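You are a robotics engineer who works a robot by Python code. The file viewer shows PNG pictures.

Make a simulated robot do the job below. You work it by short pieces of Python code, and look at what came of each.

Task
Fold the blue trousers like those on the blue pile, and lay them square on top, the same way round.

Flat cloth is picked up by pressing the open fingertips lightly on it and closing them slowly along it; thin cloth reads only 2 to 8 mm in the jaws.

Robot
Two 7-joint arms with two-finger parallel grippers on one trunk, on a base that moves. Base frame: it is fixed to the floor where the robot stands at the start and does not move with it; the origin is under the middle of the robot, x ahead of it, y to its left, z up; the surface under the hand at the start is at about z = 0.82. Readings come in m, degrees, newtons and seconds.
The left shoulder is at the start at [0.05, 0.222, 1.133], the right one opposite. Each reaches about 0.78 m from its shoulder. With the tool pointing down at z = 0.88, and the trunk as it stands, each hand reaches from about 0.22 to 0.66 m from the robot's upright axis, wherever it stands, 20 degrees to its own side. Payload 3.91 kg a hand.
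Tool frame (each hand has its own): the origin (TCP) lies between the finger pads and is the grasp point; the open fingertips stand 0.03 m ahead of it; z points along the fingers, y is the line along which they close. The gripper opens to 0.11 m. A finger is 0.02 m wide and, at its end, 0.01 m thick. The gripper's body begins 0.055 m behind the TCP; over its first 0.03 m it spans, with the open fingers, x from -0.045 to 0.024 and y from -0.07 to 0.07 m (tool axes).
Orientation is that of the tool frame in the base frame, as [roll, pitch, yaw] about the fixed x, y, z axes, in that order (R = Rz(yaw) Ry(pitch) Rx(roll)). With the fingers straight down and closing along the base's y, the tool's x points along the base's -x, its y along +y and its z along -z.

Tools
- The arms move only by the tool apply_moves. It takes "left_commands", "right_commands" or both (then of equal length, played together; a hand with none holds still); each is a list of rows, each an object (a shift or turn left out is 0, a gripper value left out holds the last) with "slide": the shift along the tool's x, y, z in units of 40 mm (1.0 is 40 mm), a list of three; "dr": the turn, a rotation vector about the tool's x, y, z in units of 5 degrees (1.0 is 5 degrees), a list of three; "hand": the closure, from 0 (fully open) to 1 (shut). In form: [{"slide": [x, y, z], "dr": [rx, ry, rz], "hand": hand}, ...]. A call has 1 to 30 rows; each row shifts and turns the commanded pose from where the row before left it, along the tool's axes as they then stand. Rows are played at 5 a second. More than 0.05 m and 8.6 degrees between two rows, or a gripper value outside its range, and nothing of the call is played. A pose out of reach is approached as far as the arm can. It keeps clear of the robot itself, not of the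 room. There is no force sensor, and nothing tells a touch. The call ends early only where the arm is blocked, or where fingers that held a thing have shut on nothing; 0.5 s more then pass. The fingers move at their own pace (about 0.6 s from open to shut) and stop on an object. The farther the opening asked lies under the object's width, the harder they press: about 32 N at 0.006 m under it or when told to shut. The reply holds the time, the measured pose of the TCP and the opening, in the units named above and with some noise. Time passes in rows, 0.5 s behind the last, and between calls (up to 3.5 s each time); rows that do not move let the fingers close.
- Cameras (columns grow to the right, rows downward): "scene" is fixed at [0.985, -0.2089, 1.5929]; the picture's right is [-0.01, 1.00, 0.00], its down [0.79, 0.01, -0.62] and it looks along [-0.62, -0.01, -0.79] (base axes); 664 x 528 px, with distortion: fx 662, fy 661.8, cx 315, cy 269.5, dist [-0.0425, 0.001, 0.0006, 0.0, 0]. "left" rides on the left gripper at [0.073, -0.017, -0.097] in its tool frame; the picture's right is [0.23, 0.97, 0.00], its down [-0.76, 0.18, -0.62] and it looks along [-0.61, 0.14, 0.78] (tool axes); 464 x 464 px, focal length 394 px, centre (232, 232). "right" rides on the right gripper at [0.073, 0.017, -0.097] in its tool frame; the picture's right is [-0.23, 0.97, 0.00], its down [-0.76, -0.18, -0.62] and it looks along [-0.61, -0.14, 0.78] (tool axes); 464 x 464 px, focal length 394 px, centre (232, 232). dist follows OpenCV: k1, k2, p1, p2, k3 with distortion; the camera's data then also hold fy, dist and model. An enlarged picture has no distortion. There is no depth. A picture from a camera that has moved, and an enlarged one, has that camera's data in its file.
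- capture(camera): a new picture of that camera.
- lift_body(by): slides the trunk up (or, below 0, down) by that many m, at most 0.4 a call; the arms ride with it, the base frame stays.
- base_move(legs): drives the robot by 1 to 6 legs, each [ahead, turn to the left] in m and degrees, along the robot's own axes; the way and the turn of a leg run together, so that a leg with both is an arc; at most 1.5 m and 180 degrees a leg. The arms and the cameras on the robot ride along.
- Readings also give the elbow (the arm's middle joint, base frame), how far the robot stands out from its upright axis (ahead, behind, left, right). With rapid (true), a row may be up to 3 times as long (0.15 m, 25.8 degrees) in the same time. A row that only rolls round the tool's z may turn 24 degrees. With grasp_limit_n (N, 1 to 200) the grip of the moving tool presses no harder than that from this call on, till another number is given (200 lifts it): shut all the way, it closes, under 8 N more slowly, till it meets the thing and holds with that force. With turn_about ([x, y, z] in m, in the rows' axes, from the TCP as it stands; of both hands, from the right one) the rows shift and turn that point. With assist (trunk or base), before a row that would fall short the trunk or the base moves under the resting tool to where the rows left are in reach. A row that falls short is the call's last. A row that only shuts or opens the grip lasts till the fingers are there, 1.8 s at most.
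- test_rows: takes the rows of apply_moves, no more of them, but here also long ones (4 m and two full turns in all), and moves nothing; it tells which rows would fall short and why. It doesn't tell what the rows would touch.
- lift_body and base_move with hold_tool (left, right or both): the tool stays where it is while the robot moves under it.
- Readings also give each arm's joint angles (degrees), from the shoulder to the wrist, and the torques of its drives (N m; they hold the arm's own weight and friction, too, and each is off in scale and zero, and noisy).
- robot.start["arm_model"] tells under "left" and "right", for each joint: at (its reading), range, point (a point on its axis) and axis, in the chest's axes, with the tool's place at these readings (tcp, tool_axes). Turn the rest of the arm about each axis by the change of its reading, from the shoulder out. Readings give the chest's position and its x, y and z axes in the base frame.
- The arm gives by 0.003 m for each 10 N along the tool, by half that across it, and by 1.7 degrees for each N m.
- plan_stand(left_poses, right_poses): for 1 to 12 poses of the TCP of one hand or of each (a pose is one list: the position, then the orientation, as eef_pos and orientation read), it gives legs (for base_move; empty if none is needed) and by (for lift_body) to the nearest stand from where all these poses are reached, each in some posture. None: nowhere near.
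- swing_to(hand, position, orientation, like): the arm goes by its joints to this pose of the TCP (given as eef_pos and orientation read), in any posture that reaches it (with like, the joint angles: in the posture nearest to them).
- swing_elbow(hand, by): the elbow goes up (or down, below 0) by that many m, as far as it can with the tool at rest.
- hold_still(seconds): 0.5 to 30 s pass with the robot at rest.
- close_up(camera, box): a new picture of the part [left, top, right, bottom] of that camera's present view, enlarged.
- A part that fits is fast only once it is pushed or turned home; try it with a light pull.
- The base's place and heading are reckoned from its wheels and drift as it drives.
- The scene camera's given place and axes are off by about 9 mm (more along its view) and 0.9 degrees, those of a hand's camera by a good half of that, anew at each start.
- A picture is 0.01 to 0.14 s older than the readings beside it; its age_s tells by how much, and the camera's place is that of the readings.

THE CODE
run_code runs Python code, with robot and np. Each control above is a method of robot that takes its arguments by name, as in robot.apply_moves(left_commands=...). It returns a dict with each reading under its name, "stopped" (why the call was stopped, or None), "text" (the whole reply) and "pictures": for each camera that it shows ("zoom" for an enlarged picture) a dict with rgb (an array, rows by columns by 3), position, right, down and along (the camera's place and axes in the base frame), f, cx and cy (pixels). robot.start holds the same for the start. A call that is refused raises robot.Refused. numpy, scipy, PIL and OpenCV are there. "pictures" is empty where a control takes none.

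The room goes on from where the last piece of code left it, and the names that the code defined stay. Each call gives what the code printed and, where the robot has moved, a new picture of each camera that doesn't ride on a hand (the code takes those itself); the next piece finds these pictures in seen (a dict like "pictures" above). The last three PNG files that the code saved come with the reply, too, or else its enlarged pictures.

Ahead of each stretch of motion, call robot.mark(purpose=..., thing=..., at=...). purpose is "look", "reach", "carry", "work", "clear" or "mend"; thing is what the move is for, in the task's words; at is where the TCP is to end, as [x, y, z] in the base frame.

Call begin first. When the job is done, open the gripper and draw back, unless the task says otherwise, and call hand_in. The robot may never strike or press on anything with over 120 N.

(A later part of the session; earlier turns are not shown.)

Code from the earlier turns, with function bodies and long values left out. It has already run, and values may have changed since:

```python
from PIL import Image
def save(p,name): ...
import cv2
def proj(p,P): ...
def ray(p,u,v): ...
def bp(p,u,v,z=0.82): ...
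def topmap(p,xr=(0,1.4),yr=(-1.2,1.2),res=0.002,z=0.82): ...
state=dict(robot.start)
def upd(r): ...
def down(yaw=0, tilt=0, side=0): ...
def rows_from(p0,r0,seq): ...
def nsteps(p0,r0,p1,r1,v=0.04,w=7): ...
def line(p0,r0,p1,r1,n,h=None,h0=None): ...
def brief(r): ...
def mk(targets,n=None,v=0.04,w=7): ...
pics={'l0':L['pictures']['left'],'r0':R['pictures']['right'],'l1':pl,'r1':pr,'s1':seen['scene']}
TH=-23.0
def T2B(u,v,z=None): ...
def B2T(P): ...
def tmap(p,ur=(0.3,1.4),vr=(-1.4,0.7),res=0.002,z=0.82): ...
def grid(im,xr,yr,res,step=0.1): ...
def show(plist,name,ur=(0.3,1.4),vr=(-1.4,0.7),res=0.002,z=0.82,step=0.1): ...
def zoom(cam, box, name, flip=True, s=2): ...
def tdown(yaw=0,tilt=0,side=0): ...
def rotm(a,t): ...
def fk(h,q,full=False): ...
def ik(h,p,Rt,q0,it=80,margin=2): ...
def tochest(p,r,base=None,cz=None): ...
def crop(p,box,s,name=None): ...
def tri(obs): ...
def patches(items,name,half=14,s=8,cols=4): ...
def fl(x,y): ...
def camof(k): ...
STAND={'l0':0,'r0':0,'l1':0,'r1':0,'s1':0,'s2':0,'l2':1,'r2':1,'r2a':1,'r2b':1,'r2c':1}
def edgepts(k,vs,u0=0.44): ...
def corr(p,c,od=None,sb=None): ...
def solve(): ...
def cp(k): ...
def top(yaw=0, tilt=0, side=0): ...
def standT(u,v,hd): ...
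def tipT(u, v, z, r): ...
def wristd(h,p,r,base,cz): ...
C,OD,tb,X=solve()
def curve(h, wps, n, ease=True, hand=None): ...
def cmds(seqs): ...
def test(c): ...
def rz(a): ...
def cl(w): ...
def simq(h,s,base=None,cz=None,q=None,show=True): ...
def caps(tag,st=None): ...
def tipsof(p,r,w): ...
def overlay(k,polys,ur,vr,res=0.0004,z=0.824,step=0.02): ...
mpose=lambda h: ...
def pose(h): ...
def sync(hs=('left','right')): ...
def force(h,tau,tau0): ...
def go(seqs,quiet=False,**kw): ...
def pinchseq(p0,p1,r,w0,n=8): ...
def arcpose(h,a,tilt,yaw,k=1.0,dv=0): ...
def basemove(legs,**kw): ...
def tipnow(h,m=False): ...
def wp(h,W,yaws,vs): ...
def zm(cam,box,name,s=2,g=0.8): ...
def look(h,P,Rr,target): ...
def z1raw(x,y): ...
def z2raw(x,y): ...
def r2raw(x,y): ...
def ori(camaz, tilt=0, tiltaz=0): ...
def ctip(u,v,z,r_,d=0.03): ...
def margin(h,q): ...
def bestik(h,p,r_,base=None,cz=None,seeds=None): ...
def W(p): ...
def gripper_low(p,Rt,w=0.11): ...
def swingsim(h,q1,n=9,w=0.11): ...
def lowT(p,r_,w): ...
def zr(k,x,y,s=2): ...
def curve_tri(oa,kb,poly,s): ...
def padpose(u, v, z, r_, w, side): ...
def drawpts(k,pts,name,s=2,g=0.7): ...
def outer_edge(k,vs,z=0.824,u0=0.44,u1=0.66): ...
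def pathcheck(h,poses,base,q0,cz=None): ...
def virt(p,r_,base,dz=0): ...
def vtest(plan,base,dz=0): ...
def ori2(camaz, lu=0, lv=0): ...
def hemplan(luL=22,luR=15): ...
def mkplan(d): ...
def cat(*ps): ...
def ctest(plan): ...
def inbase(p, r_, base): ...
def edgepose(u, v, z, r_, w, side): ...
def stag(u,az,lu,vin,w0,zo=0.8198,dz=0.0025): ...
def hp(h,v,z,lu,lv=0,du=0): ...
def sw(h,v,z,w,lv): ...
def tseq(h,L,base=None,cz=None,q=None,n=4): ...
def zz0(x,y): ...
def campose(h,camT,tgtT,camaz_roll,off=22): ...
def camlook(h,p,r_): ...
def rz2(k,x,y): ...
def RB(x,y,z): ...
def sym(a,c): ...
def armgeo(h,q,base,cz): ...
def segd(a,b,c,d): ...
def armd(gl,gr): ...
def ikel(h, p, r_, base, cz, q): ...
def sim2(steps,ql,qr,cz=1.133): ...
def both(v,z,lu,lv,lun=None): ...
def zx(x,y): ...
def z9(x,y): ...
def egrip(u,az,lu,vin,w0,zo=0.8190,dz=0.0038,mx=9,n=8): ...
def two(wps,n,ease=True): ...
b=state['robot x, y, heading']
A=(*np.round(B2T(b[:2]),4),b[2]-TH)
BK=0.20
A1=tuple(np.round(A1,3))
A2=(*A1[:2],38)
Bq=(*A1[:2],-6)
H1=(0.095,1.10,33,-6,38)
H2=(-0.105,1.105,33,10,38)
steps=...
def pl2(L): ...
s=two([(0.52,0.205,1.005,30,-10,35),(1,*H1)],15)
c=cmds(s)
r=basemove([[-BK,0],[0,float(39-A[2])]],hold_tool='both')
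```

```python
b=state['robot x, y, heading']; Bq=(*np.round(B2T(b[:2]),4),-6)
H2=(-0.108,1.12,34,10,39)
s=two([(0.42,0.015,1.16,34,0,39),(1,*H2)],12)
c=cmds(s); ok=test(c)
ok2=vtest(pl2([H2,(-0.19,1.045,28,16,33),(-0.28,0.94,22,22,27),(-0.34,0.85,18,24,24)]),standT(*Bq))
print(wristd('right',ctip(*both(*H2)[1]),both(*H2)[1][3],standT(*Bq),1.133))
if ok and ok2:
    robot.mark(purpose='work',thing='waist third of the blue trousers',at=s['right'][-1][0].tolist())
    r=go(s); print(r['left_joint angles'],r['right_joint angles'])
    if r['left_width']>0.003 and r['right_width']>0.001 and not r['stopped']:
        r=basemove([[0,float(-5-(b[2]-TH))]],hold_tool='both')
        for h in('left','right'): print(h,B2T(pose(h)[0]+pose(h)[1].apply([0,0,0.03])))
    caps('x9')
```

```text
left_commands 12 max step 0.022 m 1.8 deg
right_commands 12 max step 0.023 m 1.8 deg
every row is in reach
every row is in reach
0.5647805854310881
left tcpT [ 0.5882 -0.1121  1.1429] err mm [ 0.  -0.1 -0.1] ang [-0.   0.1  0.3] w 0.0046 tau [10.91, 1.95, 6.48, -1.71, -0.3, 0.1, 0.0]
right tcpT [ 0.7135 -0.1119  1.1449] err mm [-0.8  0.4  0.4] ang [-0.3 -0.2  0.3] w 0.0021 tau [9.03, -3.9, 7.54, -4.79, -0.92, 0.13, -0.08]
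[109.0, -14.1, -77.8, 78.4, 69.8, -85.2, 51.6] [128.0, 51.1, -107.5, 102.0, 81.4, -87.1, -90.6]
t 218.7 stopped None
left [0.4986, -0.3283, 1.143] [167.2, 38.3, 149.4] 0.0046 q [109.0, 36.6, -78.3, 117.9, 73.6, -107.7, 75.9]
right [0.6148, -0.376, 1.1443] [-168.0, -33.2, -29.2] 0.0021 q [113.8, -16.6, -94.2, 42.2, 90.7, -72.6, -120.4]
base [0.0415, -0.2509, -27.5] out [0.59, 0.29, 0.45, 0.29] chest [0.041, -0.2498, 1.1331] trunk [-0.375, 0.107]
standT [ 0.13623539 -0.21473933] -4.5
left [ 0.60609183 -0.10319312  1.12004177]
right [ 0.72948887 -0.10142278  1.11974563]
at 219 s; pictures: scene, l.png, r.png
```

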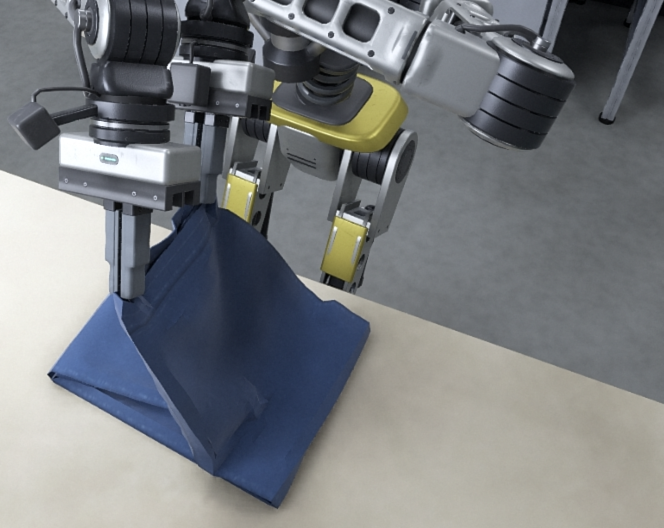

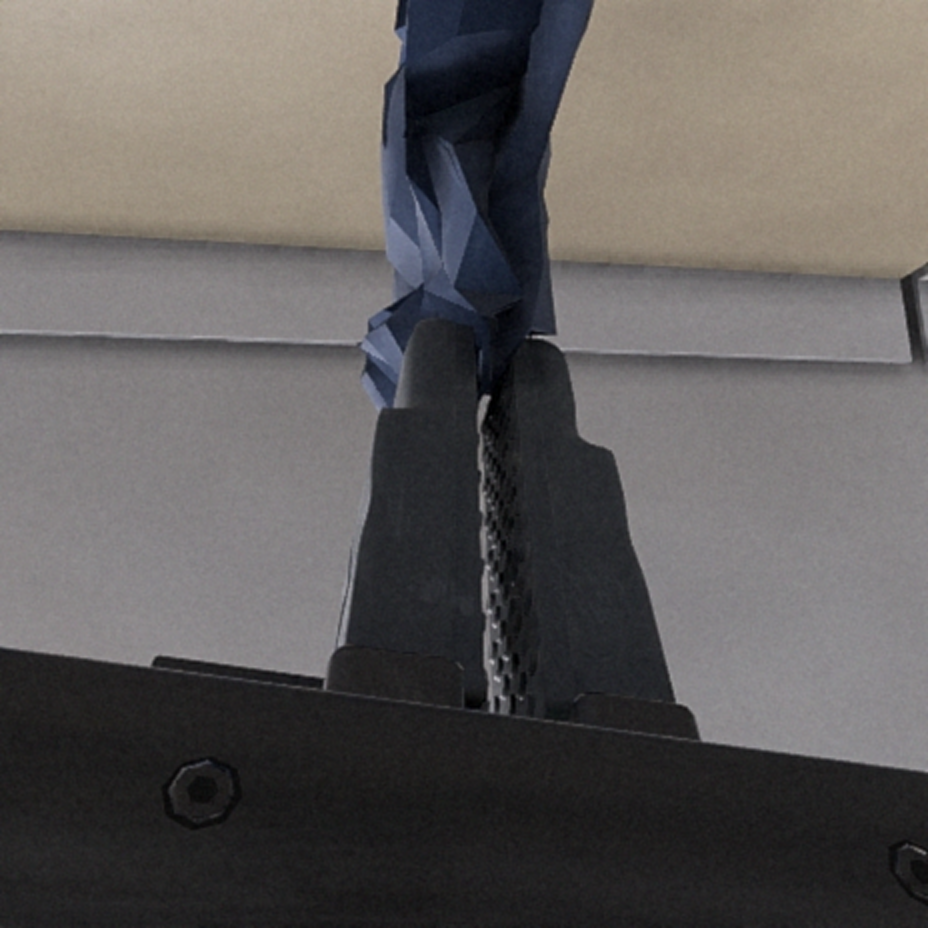

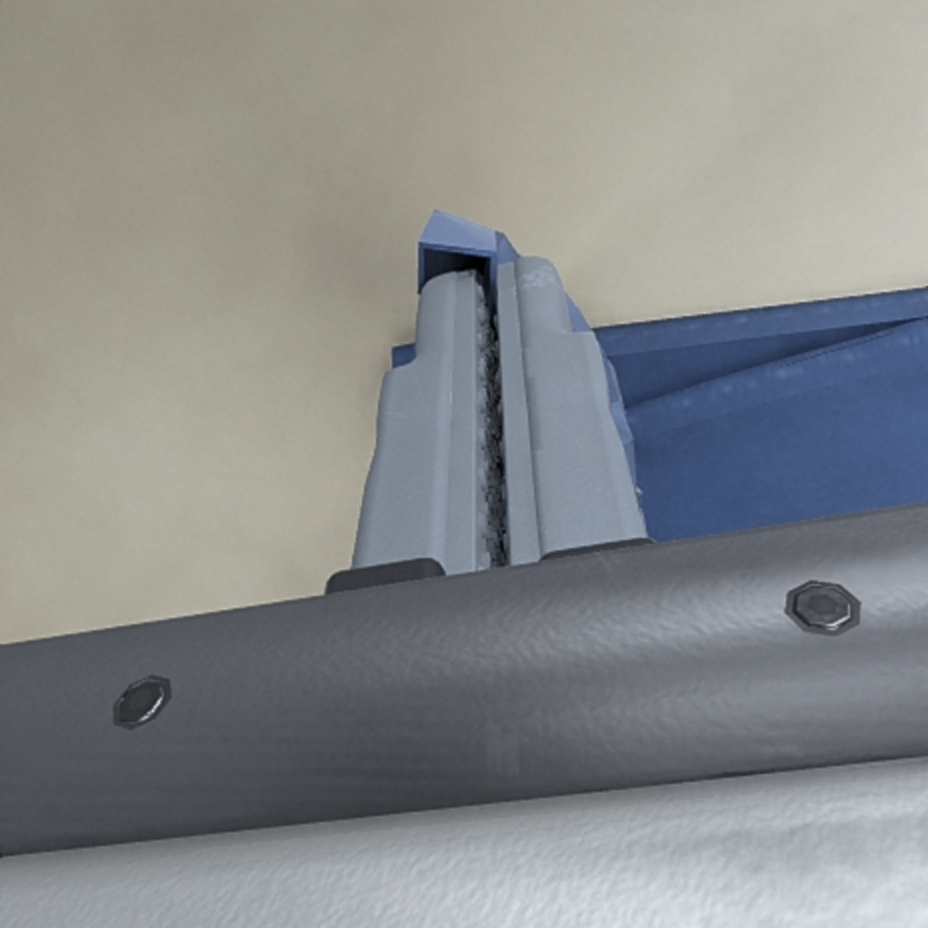

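```python
pics['sx9']=robot.capture(camera='scene')['pictures']['scene']; STAND['sx9']=0
show([cp('sx9')],'s.png',ur=(0.40,0.90),vr=(-0.45,0.25),res=0.0008,z=0.83,step=0.05)
z=robot.close_up(camera='scene',box=[40,150,280,340])['pictures']['zoom']; zc=corr(z,C[camof('sx9')])
im=cv2.resize(z['rgb'],None,fx=1.6,fy=1.6,interpolation=cv2.INTER_CUBIC).copy()
for h in('left','right'):
    p,r_=mpose(h); w=state[h+'_width']
    for sx in(-1,1):
        for sy in(-1,1):
            uv=proj(zc,p+r_.apply([sx*0.0095,sy*(w/2),0.03]))[0]; cv2.circle(im,tuple(int(round((a+.5)*1.6-.5)) for a in uv),2,(255,0,0),-1)
Image.fromarray(im).save('z1.png')
for px in [(276,507),(370,325),(49,375),(148,250)]: print(np.round(B2T(bp(cp('sx9'),*px,0.832)),3))
```

```text
[0.758 0.04  0.832]
[0.484 0.047 0.832]
[ 0.726 -0.302  0.832]
[ 0.493 -0.302  0.832]
at 219 s; pictures: s.png, z1.png
```

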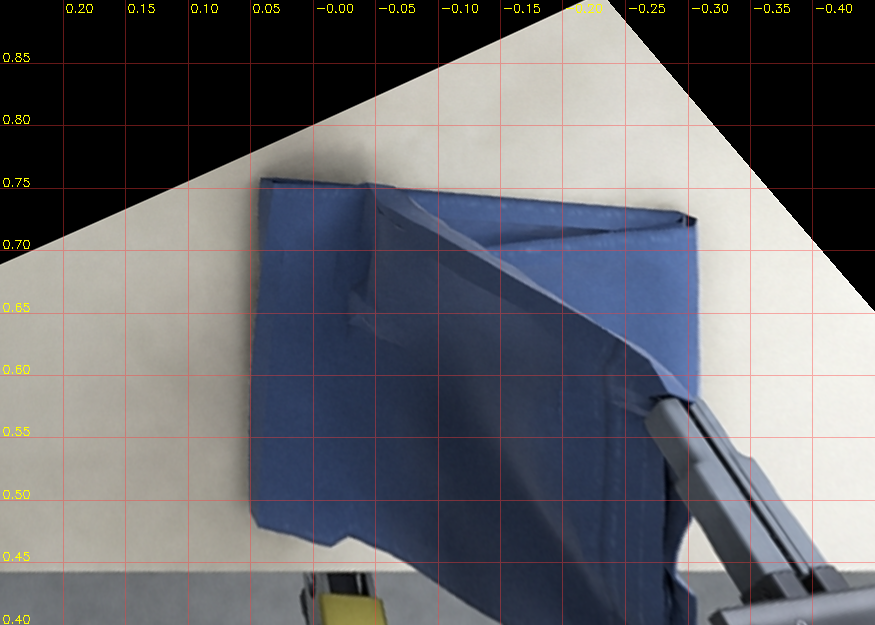

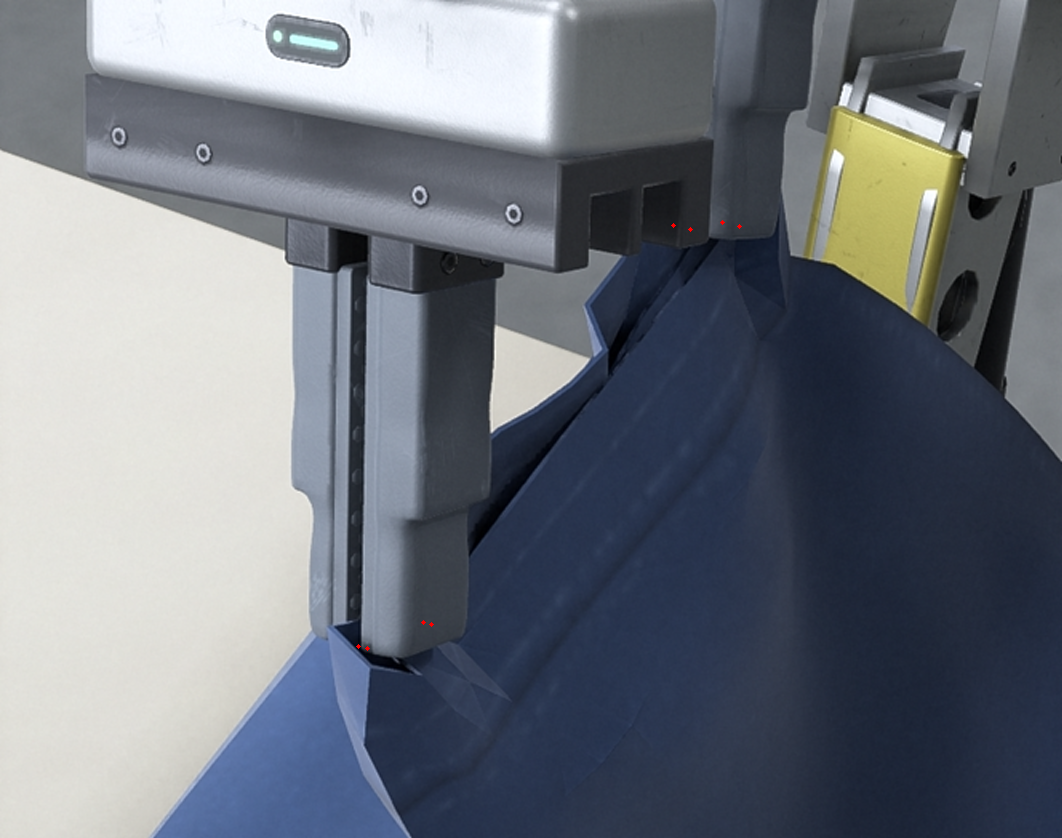

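```python
UN,UF=0.608,0.733
s=two([(0.2,-0.150,1.122,33,12,38),(0.65,-0.25,0.998,25,20,30),(1,-0.308,0.908,20,24,26)],17)
c=cmds(s)
if test(c):
    robot.mark(purpose='work',thing='waist third of the blue trousers',at=s['right'][-1][0].tolist())
    r=go(s); print(r['left_joint angles'],r['right_joint angles'])
    caps('y0')
    pics['sy0']=robot.capture(camera='scene')['pictures']['scene']; STAND['sy0']=0
    show([cp('sy0')],'s.png',ur=(0.40,0.90),vr=(-0.45,0.25),res=0.0008,z=0.835,step=0.05)
```

```text
left_commands 17 max step 0.031 m 1.8 deg
right_commands 17 max step 0.031 m 1.8 deg
every row is in reach
left tcpT [ 0.5951 -0.3194  0.9334] err mm [ 0.2 -0.4  0.8] ang [-0.1 -0.1 -0.2] w 0.0046 tau [12.2, -0.29, 5.41, -1.16, 0.14, -0.45, 0.05]
right tcpT [ 0.7223 -0.3196  0.9339] err mm [-0.4 -0.1  0.1] ang [ 0. -0.  0.] w 0.0021 tau [13.75, 1.05, 8.92, -1.26, -0.23, 1.27, -0.02]
[97.8, -14.6, -108.3, 70.9, 76.6, -95.3, 83.8] [88.4, 25.8, -94.5, 73.3, 93.5, -53.9, -134.0]
at 223 s; pictures: scene, l.png, r.png, s.png
```

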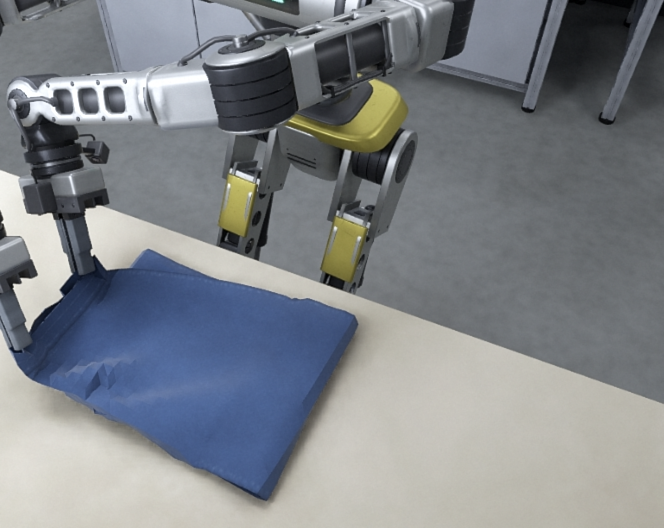

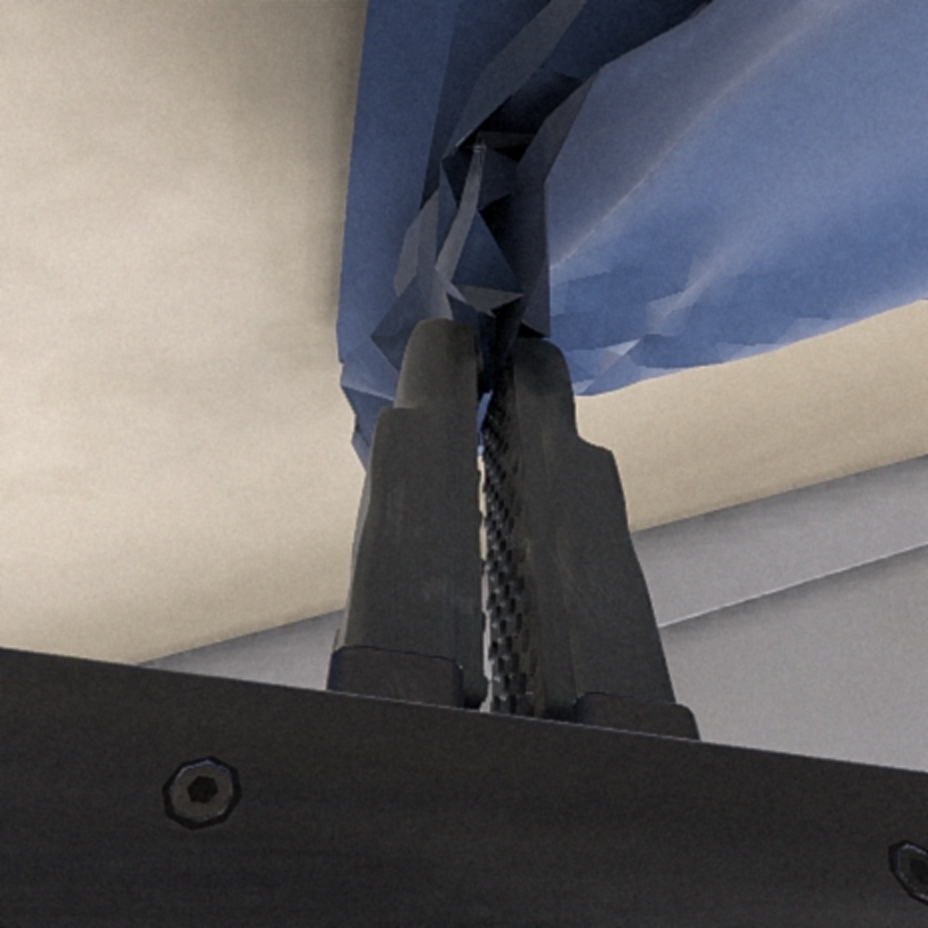

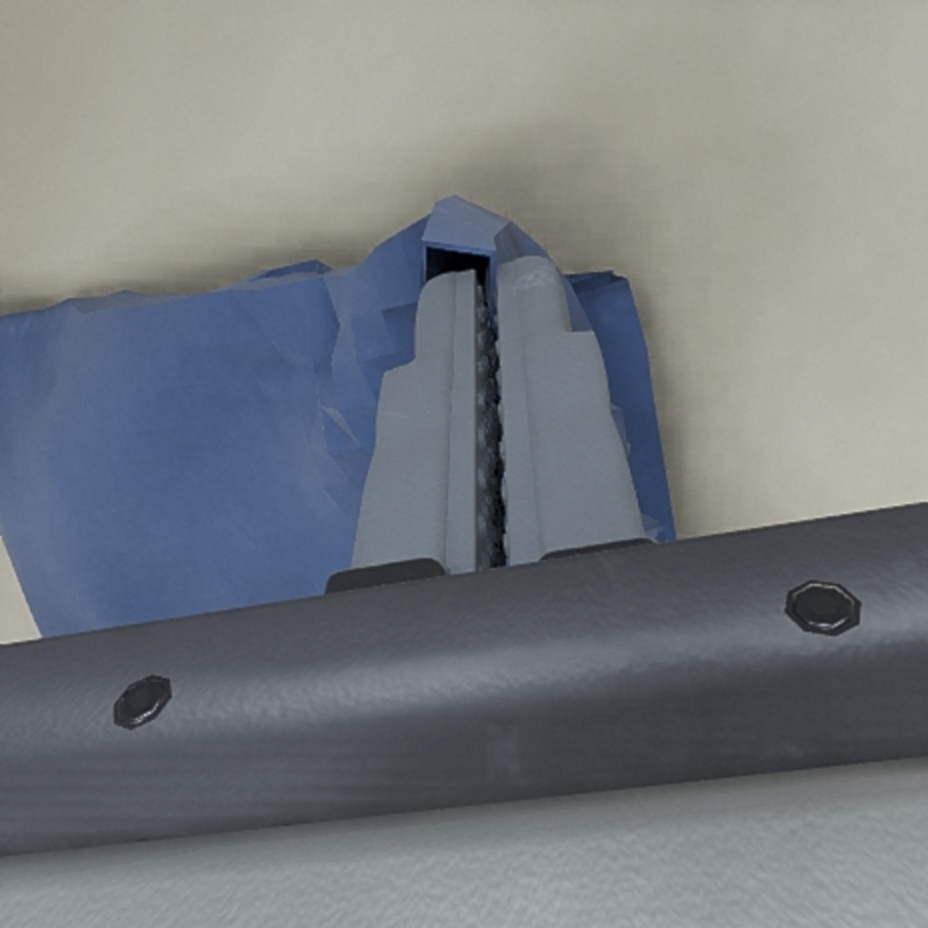

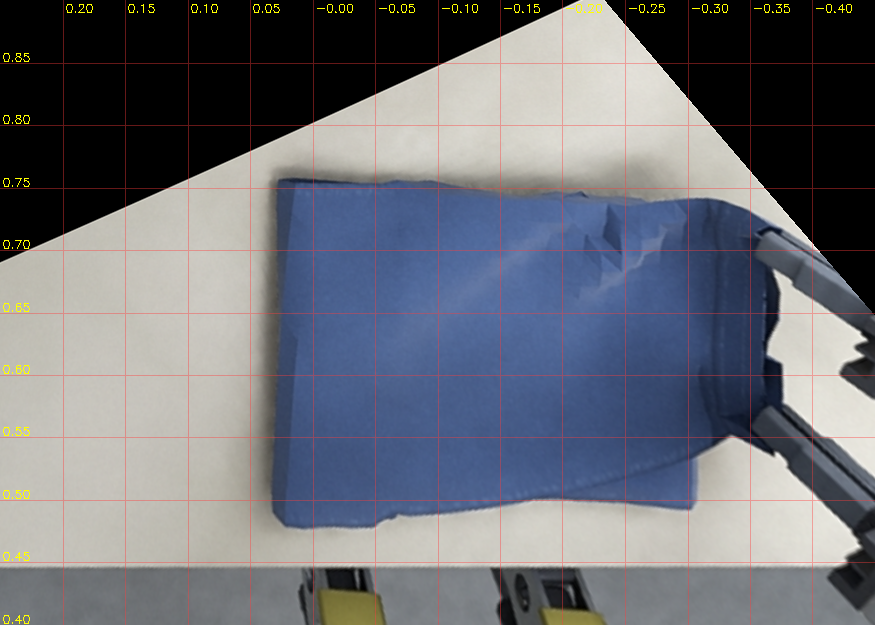

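```python
s=two([(0.5,-0.330,0.877,19,24,25),(1,-0.344,0.843,18,23,25)],8)
c=cmds(s)
if test(c):
    robot.mark(purpose='work',thing='waist third of the blue trousers',at=s['right'][-1][0].tolist())
    r=go(s); print(r['left_joint angles'],r['right_joint angles'])
    caps('y1')
    pics['sy1']=robot.capture(camera='scene')['pictures']['scene']; STAND['sy1']=0
    show([cp('sy1')],'s.png',ur=(0.40,0.90),vr=(-0.45,0.25),res=0.0008,z=0.835,step=0.05)
```

```text
left_commands 8 max step 0.011 m 0.3 deg
right_commands 8 max step 0.011 m 0.4 deg
every row is in reach
left tcpT [ 0.5955 -0.3544  0.8688] err mm [0.2 0.2 0.8] ang [ 0.3 -0.3 -0.1] w 0.0053 tau [11.16, -3.31, 4.66, -0.91, 0.2, -0.15, 0.18]
right tcpT [ 0.7232 -0.3559  0.8693] err mm [-0.6 -0.8  0. ] ang [0.3 0.1 0.1] w 0.0021 tau [13.93, 1.2, 8.16, -0.64, -0.05, 1.12, -0.01]
[87.2, -24.0, -112.6, 54.2, 72.5, -90.6, 80.9] [81.3, 27.4, -95.1, 67.9, 95.0, -50.8, -143.5]
at 225 s; pictures: scene, l.png, r.png, s.png
```

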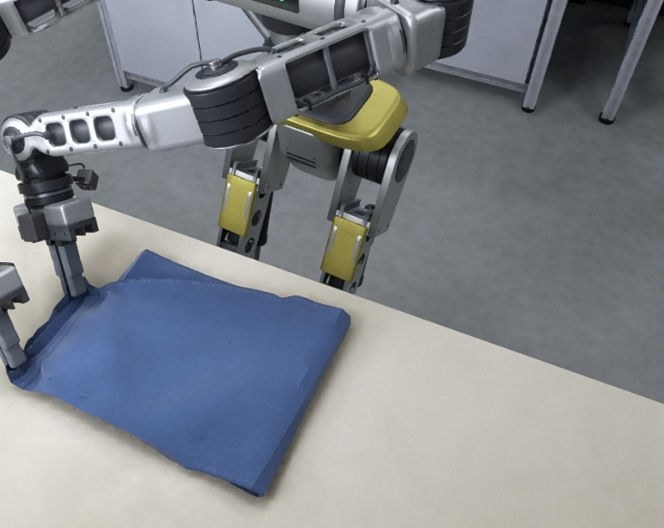

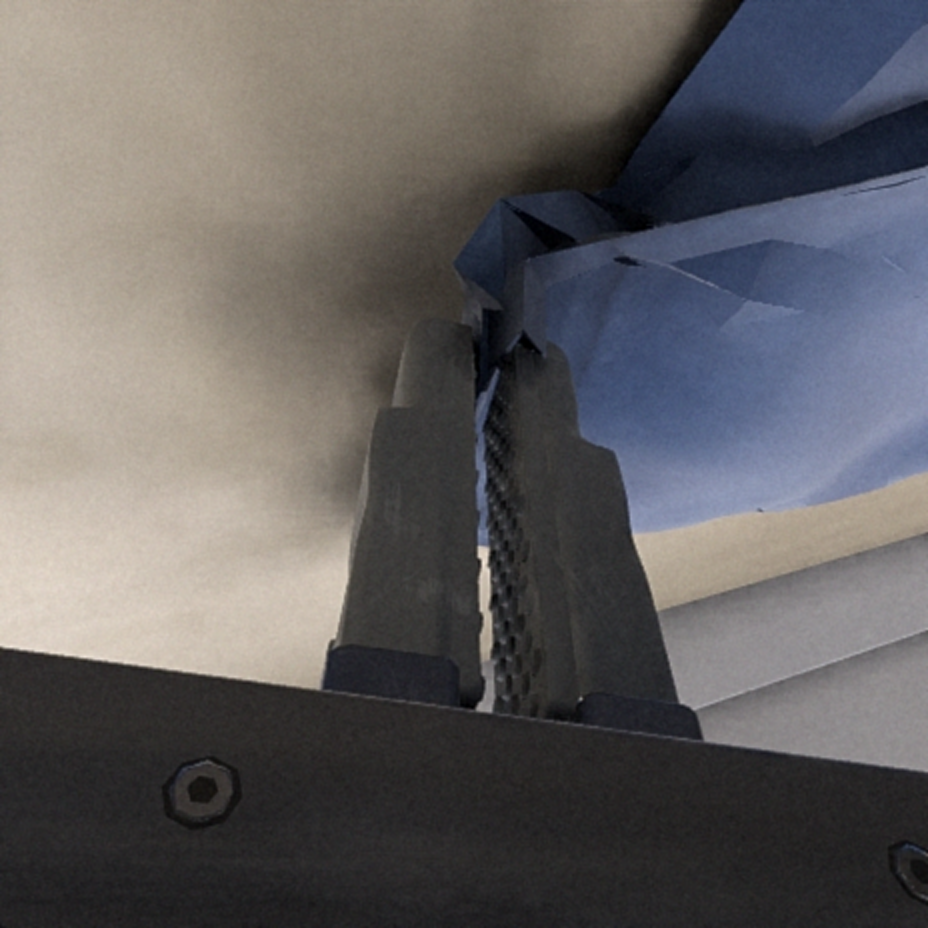

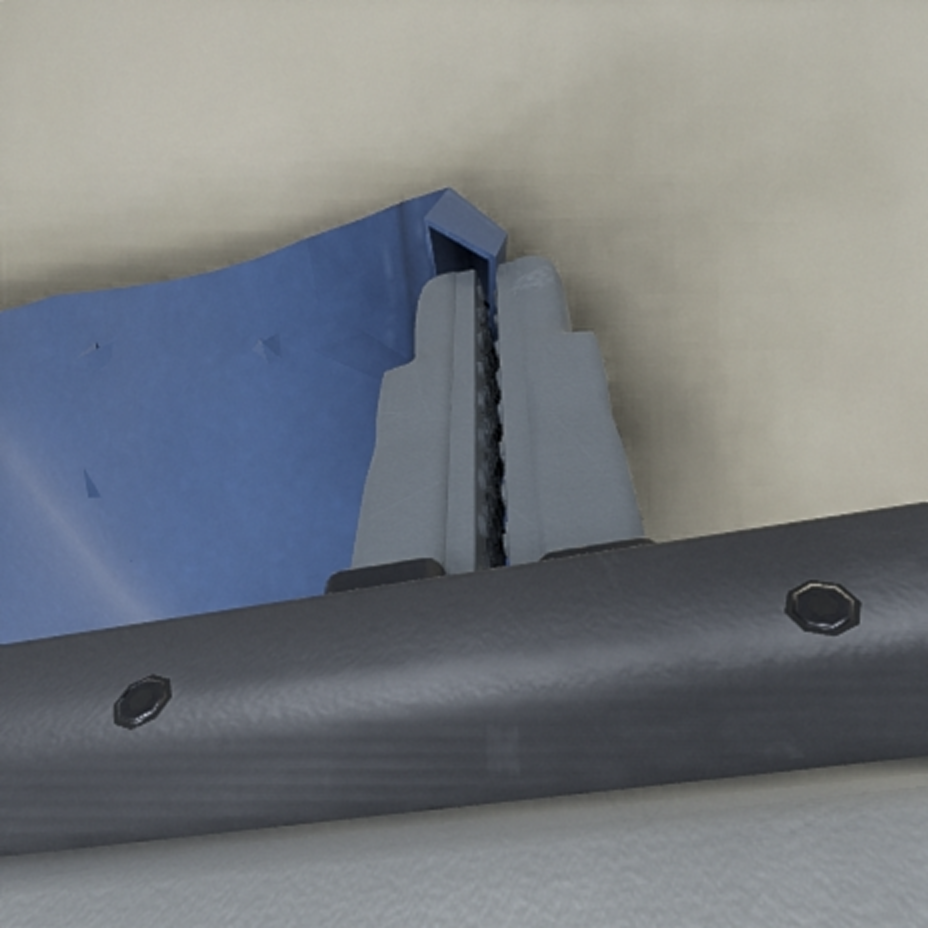

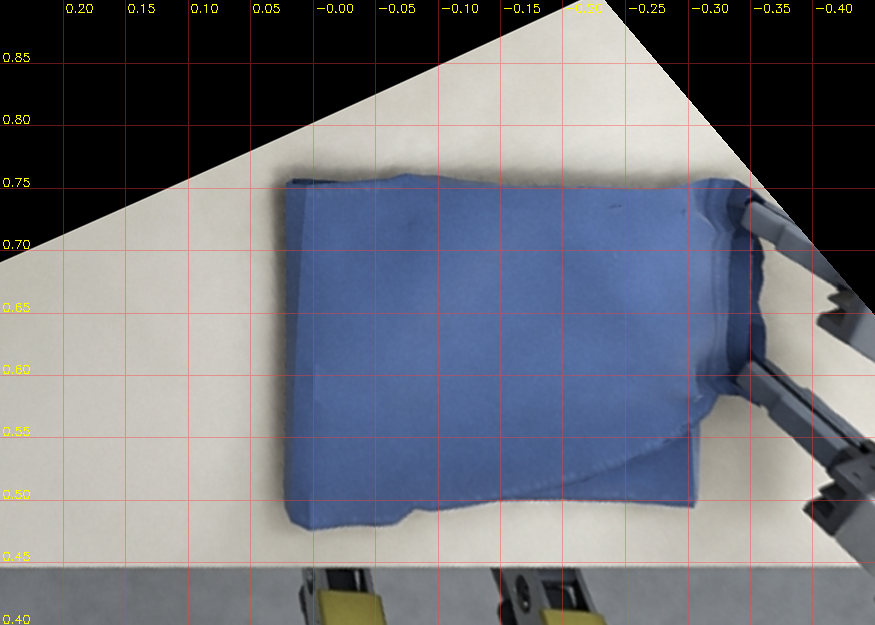

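```python
ims=[]
for k,p in [('start',robot.start['pictures']['scene']),('s1',pics['s1'])]:
    ims.append(cv2.resize(p['rgb'],(664,528)))
Image.fromarray(np.hstack(ims)).save('a.png')
ks=[]
for k,p in pics.items():
    if k[0] not in 'lr' or p['rgb'].shape[0]!=464: continue
    n=0
    for P in[(0.2,-1.3,0),(0.0,-1.0,0),(0.3,-1.6,0),(0.0,-1.5,0),(0.48,-1.03,0),(0.0,-0.6,0),(0.3,-1.6,0.5),(0.0,-1.3,0.5)]:
        uv,zz=proj(p,T2B(*P)); n+= zz>0 and 0<uv[0]<464 and 0<uv[1]<320
    if n: ks.append((k,int(n)))
print(ks)
ks=sorted(ks,key=lambda a:-a[1])[:6]
ims=[]
for k,_ in ks:
    im=np.clip((pics[k]['rgb']/255.)**0.7*255,0,255).astype(np.uint8).copy(); cv2.putText(im,k,(5,20),0,0.7,(255,0,0),2)
    for P in[(0.25,-1.33,0),(0.0,-1.0,0),(0.0,-1.5,0),(0.25,-1.7,0),(0.48,-1.03,0),(0.0,-0.6,0)]:
        uv,zz=proj(pics[k],T2B(*P))
        if zz>0 and abs(uv).max()<600: cv2.circle(im,(int(uv[0]),int(uv[1])),3,(255,0,0),-1); cv2.putText(im,'%.2f,%.2f'%P[:2],(int(uv[0])+3,int(uv[1])),0,0.35,(255,255,0),1)
    ims.append(im)
while len(ims)%3: ims.append(np.zeros((464,464,3),np.uint8))
Image.fromarray(np.vstack([np.hstack(ims[i:i+3]) for i in range(0,len(ims),3)])).save('b.png')
```

```text
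[('r1', 1), ('r2', 5), ('r3', 1), ('l14', 2), ('l15', 2), ('l16', 2), ('l17', 2), ('l18', 3), ('l19', 1), ('l23', 1), ('l24', 1), ('l25', 1), ('l26', 1), ('l27', 1), ('l28', 1), ('l29', 4), ('lw1', 1), ('lw2', 1), ('lw3', 1), ('lw4', 1)]
at 225 s; pictures: a.png, b.png
```

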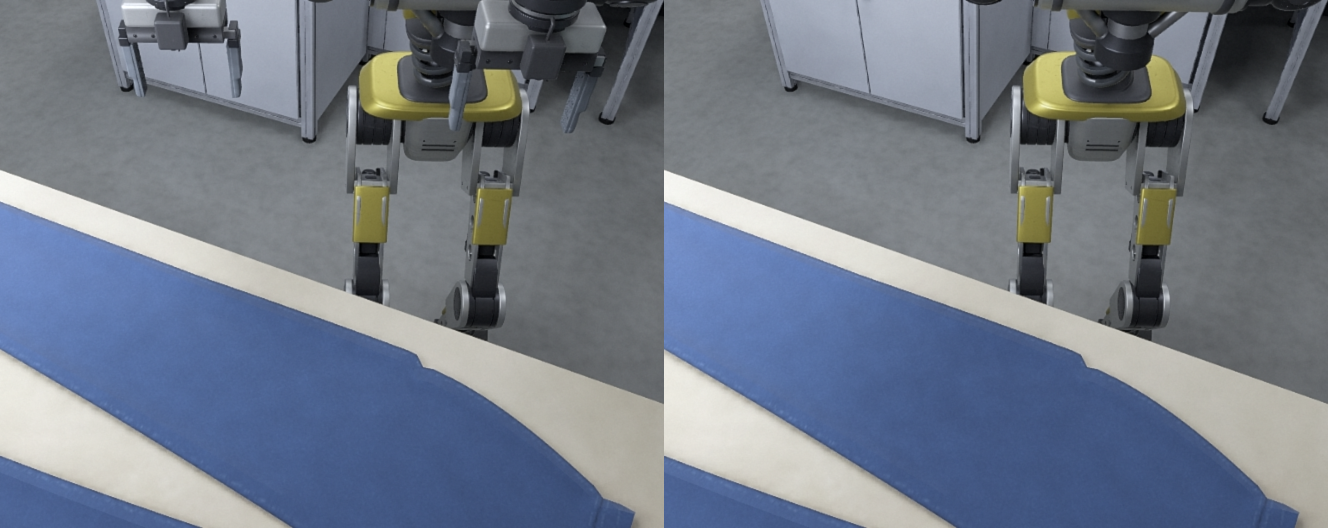

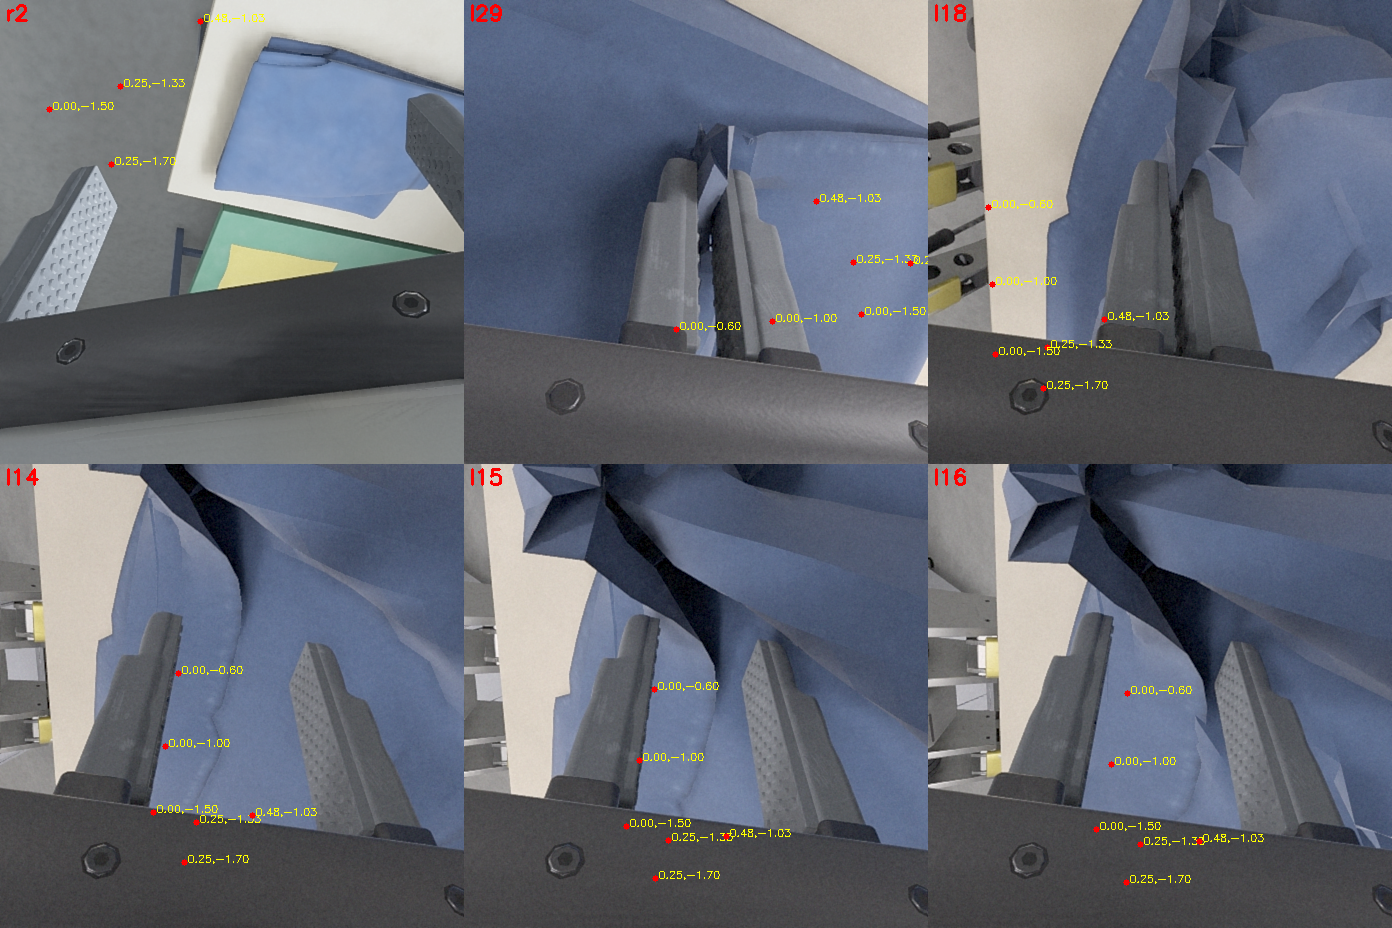

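```python
for px in[(309,140),(125,90),(605,122)]: print(np.round(B2T(bp(cp('s1'),*px,0.0)),2))
VL,VR=-0.075,-0.245
RLd=ori(90); RRd=ori(-90)
pl,rl=pose('left'); pr,rr=pose('right')
sl=[(pl,rl,cl(0.018))]*2+curve('left',[(0.22,ctip(0.606,-0.349,0.885,ori2(178,22,17)),ori2(178,22,17)),(0.6,ctip(0.612,-0.21,0.925,ori2(135,10,6)),ori2(135,10,6)),(1,ctip(0.625,VL,0.875,RLd),RLd)],19,hand=([0,0.25,0.8,1],[cl(0.018),cl(0.02),cl(0.06),cl(0.06)]))
sr=[(pr,rr,cl(0.018))]*2+curve('right',[(0.25,ctip(0.731,-0.358,0.89,rr),rr),(0.62,ctip(0.69,-0.33,0.925,ori2(-42,10,12)),ori2(-42,10,12)),(1,ctip(0.625,VR,0.875,RRd),RRd)],19,hand=([0,0.25,0.8,1],[cl(0.018),cl(0.02),cl(0.06),cl(0.06)]))
s={'left':sl,'right':sr}; c=cmds(s); test(c); ql=simq('left',sl); qr=simq('right',sr)
def hz(az,tilt,side):
    # fingers toward table azimuth az, tilted below the horizontal by tilt, camera to the left (side=1) or right (-1)
    return ori(az+90*side,90-tilt,az)
P0=(0.136,-0.215,-4.5); P1=(-0.13,-0.194,-4.5)
def two2(u,z,tl,azl=0,azr=0): return (u,VL,z,hz(azl,tl,1)),(u,VR,z,hz(azr,tl,-1))
steps=[('press',P0,*two2(0.625,0.831,90)),('pull',P0,*two2(0.49,0.831,90)),('up',P0,*two2(0.56,0.90,60)),('back',P1,*two2(0.295,0.90,60)),('pre',P1,*two2(0.32,0.84,25,-10)),('pre',P1,*two2(0.34,0.81,5,-20)),('grip',P1,*two2(0.428,0.825,0,-20)),('lift',P1,*two2(0.45,0.95,15,-20)),('lift',P1,*two2(0.45,1.10,25,-20))]
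ql,qr=sim2(steps,ql,qr)
for PS in[(0.27,-1.36,48),(0.25,-1.36,40),(0.28,-1.38,55)]:
    def atp(v,z,tl): return (0.605,v,z,hz(70,tl,1)),(0.775,v,z,hz(90,tl,-1))
    sim2([('carry',PS,*atp(-0.85,1.10,28)),('start',PS,*atp(-0.76,1.07,30)),('mid',PS,*atp(-0.87,0.97,28)),('end',PS,*atp(-0.945,0.872,25)),('out',PS,*atp(-1.04,0.875,25))],ql,qr)
```

```text
[-0.74 -0.6   0.  ]
[-0.72 -1.4   0.  ]
[-1.3   0.37  0.  ]
left_commands 21 max step 0.033 m 7.4 deg
right_commands 21 max step 0.018 m 8.0 deg
every row is in reach
left 4 [  78.  -20.  -94.   57.   53. -101.   76.] 0.0001 0.0
left 8 [  81.  -15.  -88.   65.   58. -102.   70.] 0.0 0.0
left 12 [  84.   11.  -82.   88.   70. -101.   41.] 0.0 0.0
left 16 [ 82.  29. -80.  96.  77. -97.   4.] 0.0 0.0
left 20 [ 79.  38. -81.  94.  80. -92. -27.] 0.0 0.0
right 4 [  83.   29.  -95.   69.   95.  -52. -143.] 0.0001 0.0
right 8 [  87.   31.  -94.   72.   96.  -56. -139.] 0.0001 0.0
right 12 [  94.   27.  -98.   75.   96.  -67. -103.] 0.0 0.0
right 16 [  97.   19. -102.   76.   97.  -74.  -64.] 0.0 0.0
right 20 [  95.    8. -105.   73.   98.  -77.  -35.] 0.0 0.0
press (0.136, -0.215, -4.5) L [ 74  39 -83  92  78 -87 -33] 0.000 wd0.44 R [  90    5 -107   70   96  -74  -31] 0.000 wd0.50 d 0.170
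pull (0.136, -0.215, -4.5) L [ 70  50 -85 124  74 -88 -12] 0.000 wd0.31 R [  95   13 -111  106   89  -70   -3] 0.000 wd0.39 d 0.170
up (0.136, -0.215, -4.5) L [ 76  53 -85 135  50 -89  -4] 0.000 wd0.26 R [ 106   12 -114  116   65  -71   16] 0.000 wd0.35 d 0.170
back (-0.13, -0.194, -4.5) L [ 76  48 -85 133  49 -92  -2] 0.000 wd0.27 R [ 107   16 -115  118   64  -70   15] 0.000 wd0.33 d 0.170
pre (-0.13, -0.194, -4.5) L [  57   52 -105  131  -21  -76   11] 0.000 wd0.28 R [  91    3 -135  116   13  -92   47] 0.000 wd0.34 d 0.186
pre (-0.13, -0.194, -4.5) L [  48   52 -109  111  -60  -66   33] 0.000 wd0.36 R [  77   -3 -145   98   -6 -104   53] 0.000 wd0.41 d 0.204
grip (-0.13, -0.194, -4.5) L [  54   46 -105   97  -61  -58   42] 0.000 wd0.42 R [  79   -4 -145   82   -7  -91   54] 0.000 wd0.47 d 0.204
lift (-0.13, -0.194, -4.5) L [  79   56 -103  117  -11  -47    9] 0.000 wd0.34 R [ 105    6 -132  102   16  -75   40] 0.000 wd0.40 d 0.203
lift (-0.13, -0.194, -4.5) L [ 112   56 -104  119   45  -50  -21] 0.000 wd0.33 R [ 127   13 -121  103   50  -61   16] 0.000 wd0.39 d 0.201
carry (0.27, -1.36, 48) L [ 109   17 -100   93   46  -93    8] 0.000 wd0.43 R [ 121   11 -145   59   17   20   30] 0.000 wd0.53 d 0.200
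start (0.27, -1.36, 48) L [ 105   22 -103   82   44  -79    0] 0.000 wd0.47 R [  96  -11 -145    4    5   41   44] 0.018 wd0.61 d 0.189
mid (0.27, -1.36, 48) L [  96   14 -108   96   35  -92   21] 0.000 wd0.42 R [  86   -2 -145    4   19   52   24] 0.048 wd0.51 d 0.206
end (0.27, -1.36, 48) L [  84    2 -116   92   26 -100   35] 0.000 wd0.43 R [  72    6 -145    4   41   58   -4] 0.068 wd0.48 d 0.205
out (0.27, -1.36, 48) L [  80  -10 -114   92   29 -112   38] 0.000 wd0.43 R [  69   16 -145    4   46   76  -11] 0.095 wd0.42 d 0.183
carry (0.25, -1.36, 40) L [ 110   25 -101   97   46  -96    9] 0.000 wd0.42 R [ 111   -4 -145   32   17   34   32] 0.000 wd0.57 d 0.200
start (0.25, -1.36, 40) L [ 106   31 -104   87   43  -82    1] 0.000 wd0.45 R [  96  -18 -145    4    9   38   43] 0.055 wd0.65 d 0.166
mid (0.25, -1.36, 40) L [  96   21 -109   99   35  -95   23] 0.000 wd0.41 R [  86  -10 -145    4   19   46   23] 0.020 wd0.56 d 0.196
end (0.25, -1.36, 40) L [  84    8 -116   95   27 -103   37] 0.000 wd0.43 R [  73   -2 -145    4   37   51   -2] 0.043 wd0.52 d 0.195
out (0.25, -1.36, 40) L [  82   -5 -115   93   33 -113   42] 0.000 wd0.43 R [  72    7 -145    4   41   69   -8] 0.073 wd0.46 d 0.177
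carry (0.28, -1.38, 55) L [ 108   11 -100   86   46  -86    4] 0.000 wd0.45 R [ 124   19 -145   66    6   15   38] 0.000 wd0.51 d 0.200
start (0.28, -1.38, 55) L [ 103   13 -102   72   45  -72   -5] 0.000 wd0.50 R [  98   -4 -145    8    3   40   46] 0.003 wd0.59 d 0.198
mid (0.28, -1.38, 55) L [  96    8 -108   89   34  -86   17] 0.000 wd0.45 R [ 106   28 -133   72    7    3   19] 0.000 wd0.50 d 0.200
end (0.28, -1.38, 55) L [  84   -3 -116   88   25  -94   31] 0.000 wd0.45 R [  81   46 -108   84   -9   -5    7] 0.000 wd0.46 d 0.201
out (0.28, -1.38, 55) L [  81  -13 -114   90   27 -107   35] 0.000 wd0.44 R [  77   64 -106  102  -14   -6    5] 0.000 wd0.40 d 0.201
at 225 s; pictures: scene
```

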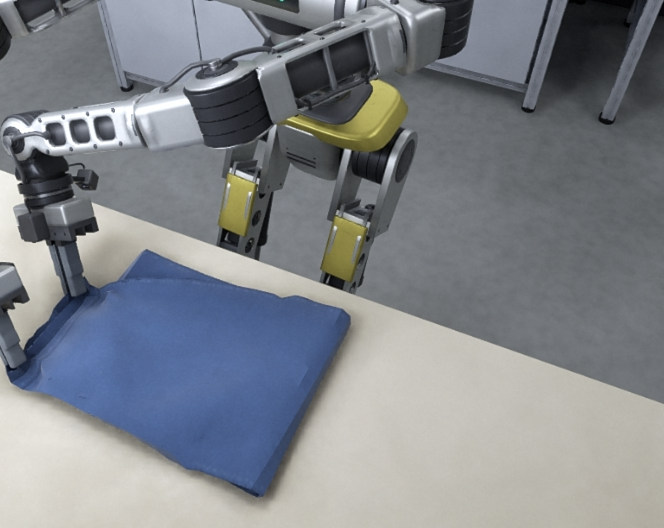

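```python
robot.mark(purpose='clear',thing='waistband of the blue trousers',at=sr[-1][0].tolist())
r=go(s); print(r['left_joint angles'],r['right_joint angles']); tl0,tr0=r['left_joint torques'],r['right_joint torques']
caps('y2')
pics['sy2']=robot.capture(camera='scene')['pictures']['scene']; STAND['sy2']=0
show([cp('sy2')],'s.png',ur=(0.40,0.90),vr=(-0.45,0.25),res=0.0008,z=0.835,step=0.05)
```

```text
left tcpT [ 0.6243 -0.0748  0.905 ] err mm [-0.7  0.2  0. ] ang [-0.3  0.1 -0.2] w 0.0589 tau [12.74, -1.69, 6.44, -0.82, 0.15, -0.07, 0.07]
right tcpT [ 0.6249 -0.245   0.9061] err mm [-0.1 -0.   1.1] ang [ 0.  0. -0.] w 0.0588 tau [12.96, 1.23, 7.12, -1.87, 0.19, -0.08, -0.01]
[92.4, 39.6, -100.3, 93.6, 91.4, -80.9, -31.8] [96.1, 6.0, -106.8, 71.5, 101.2, -76.8, -31.3]
at 235 s; pictures: scene, l.png, r.png, s.png
```

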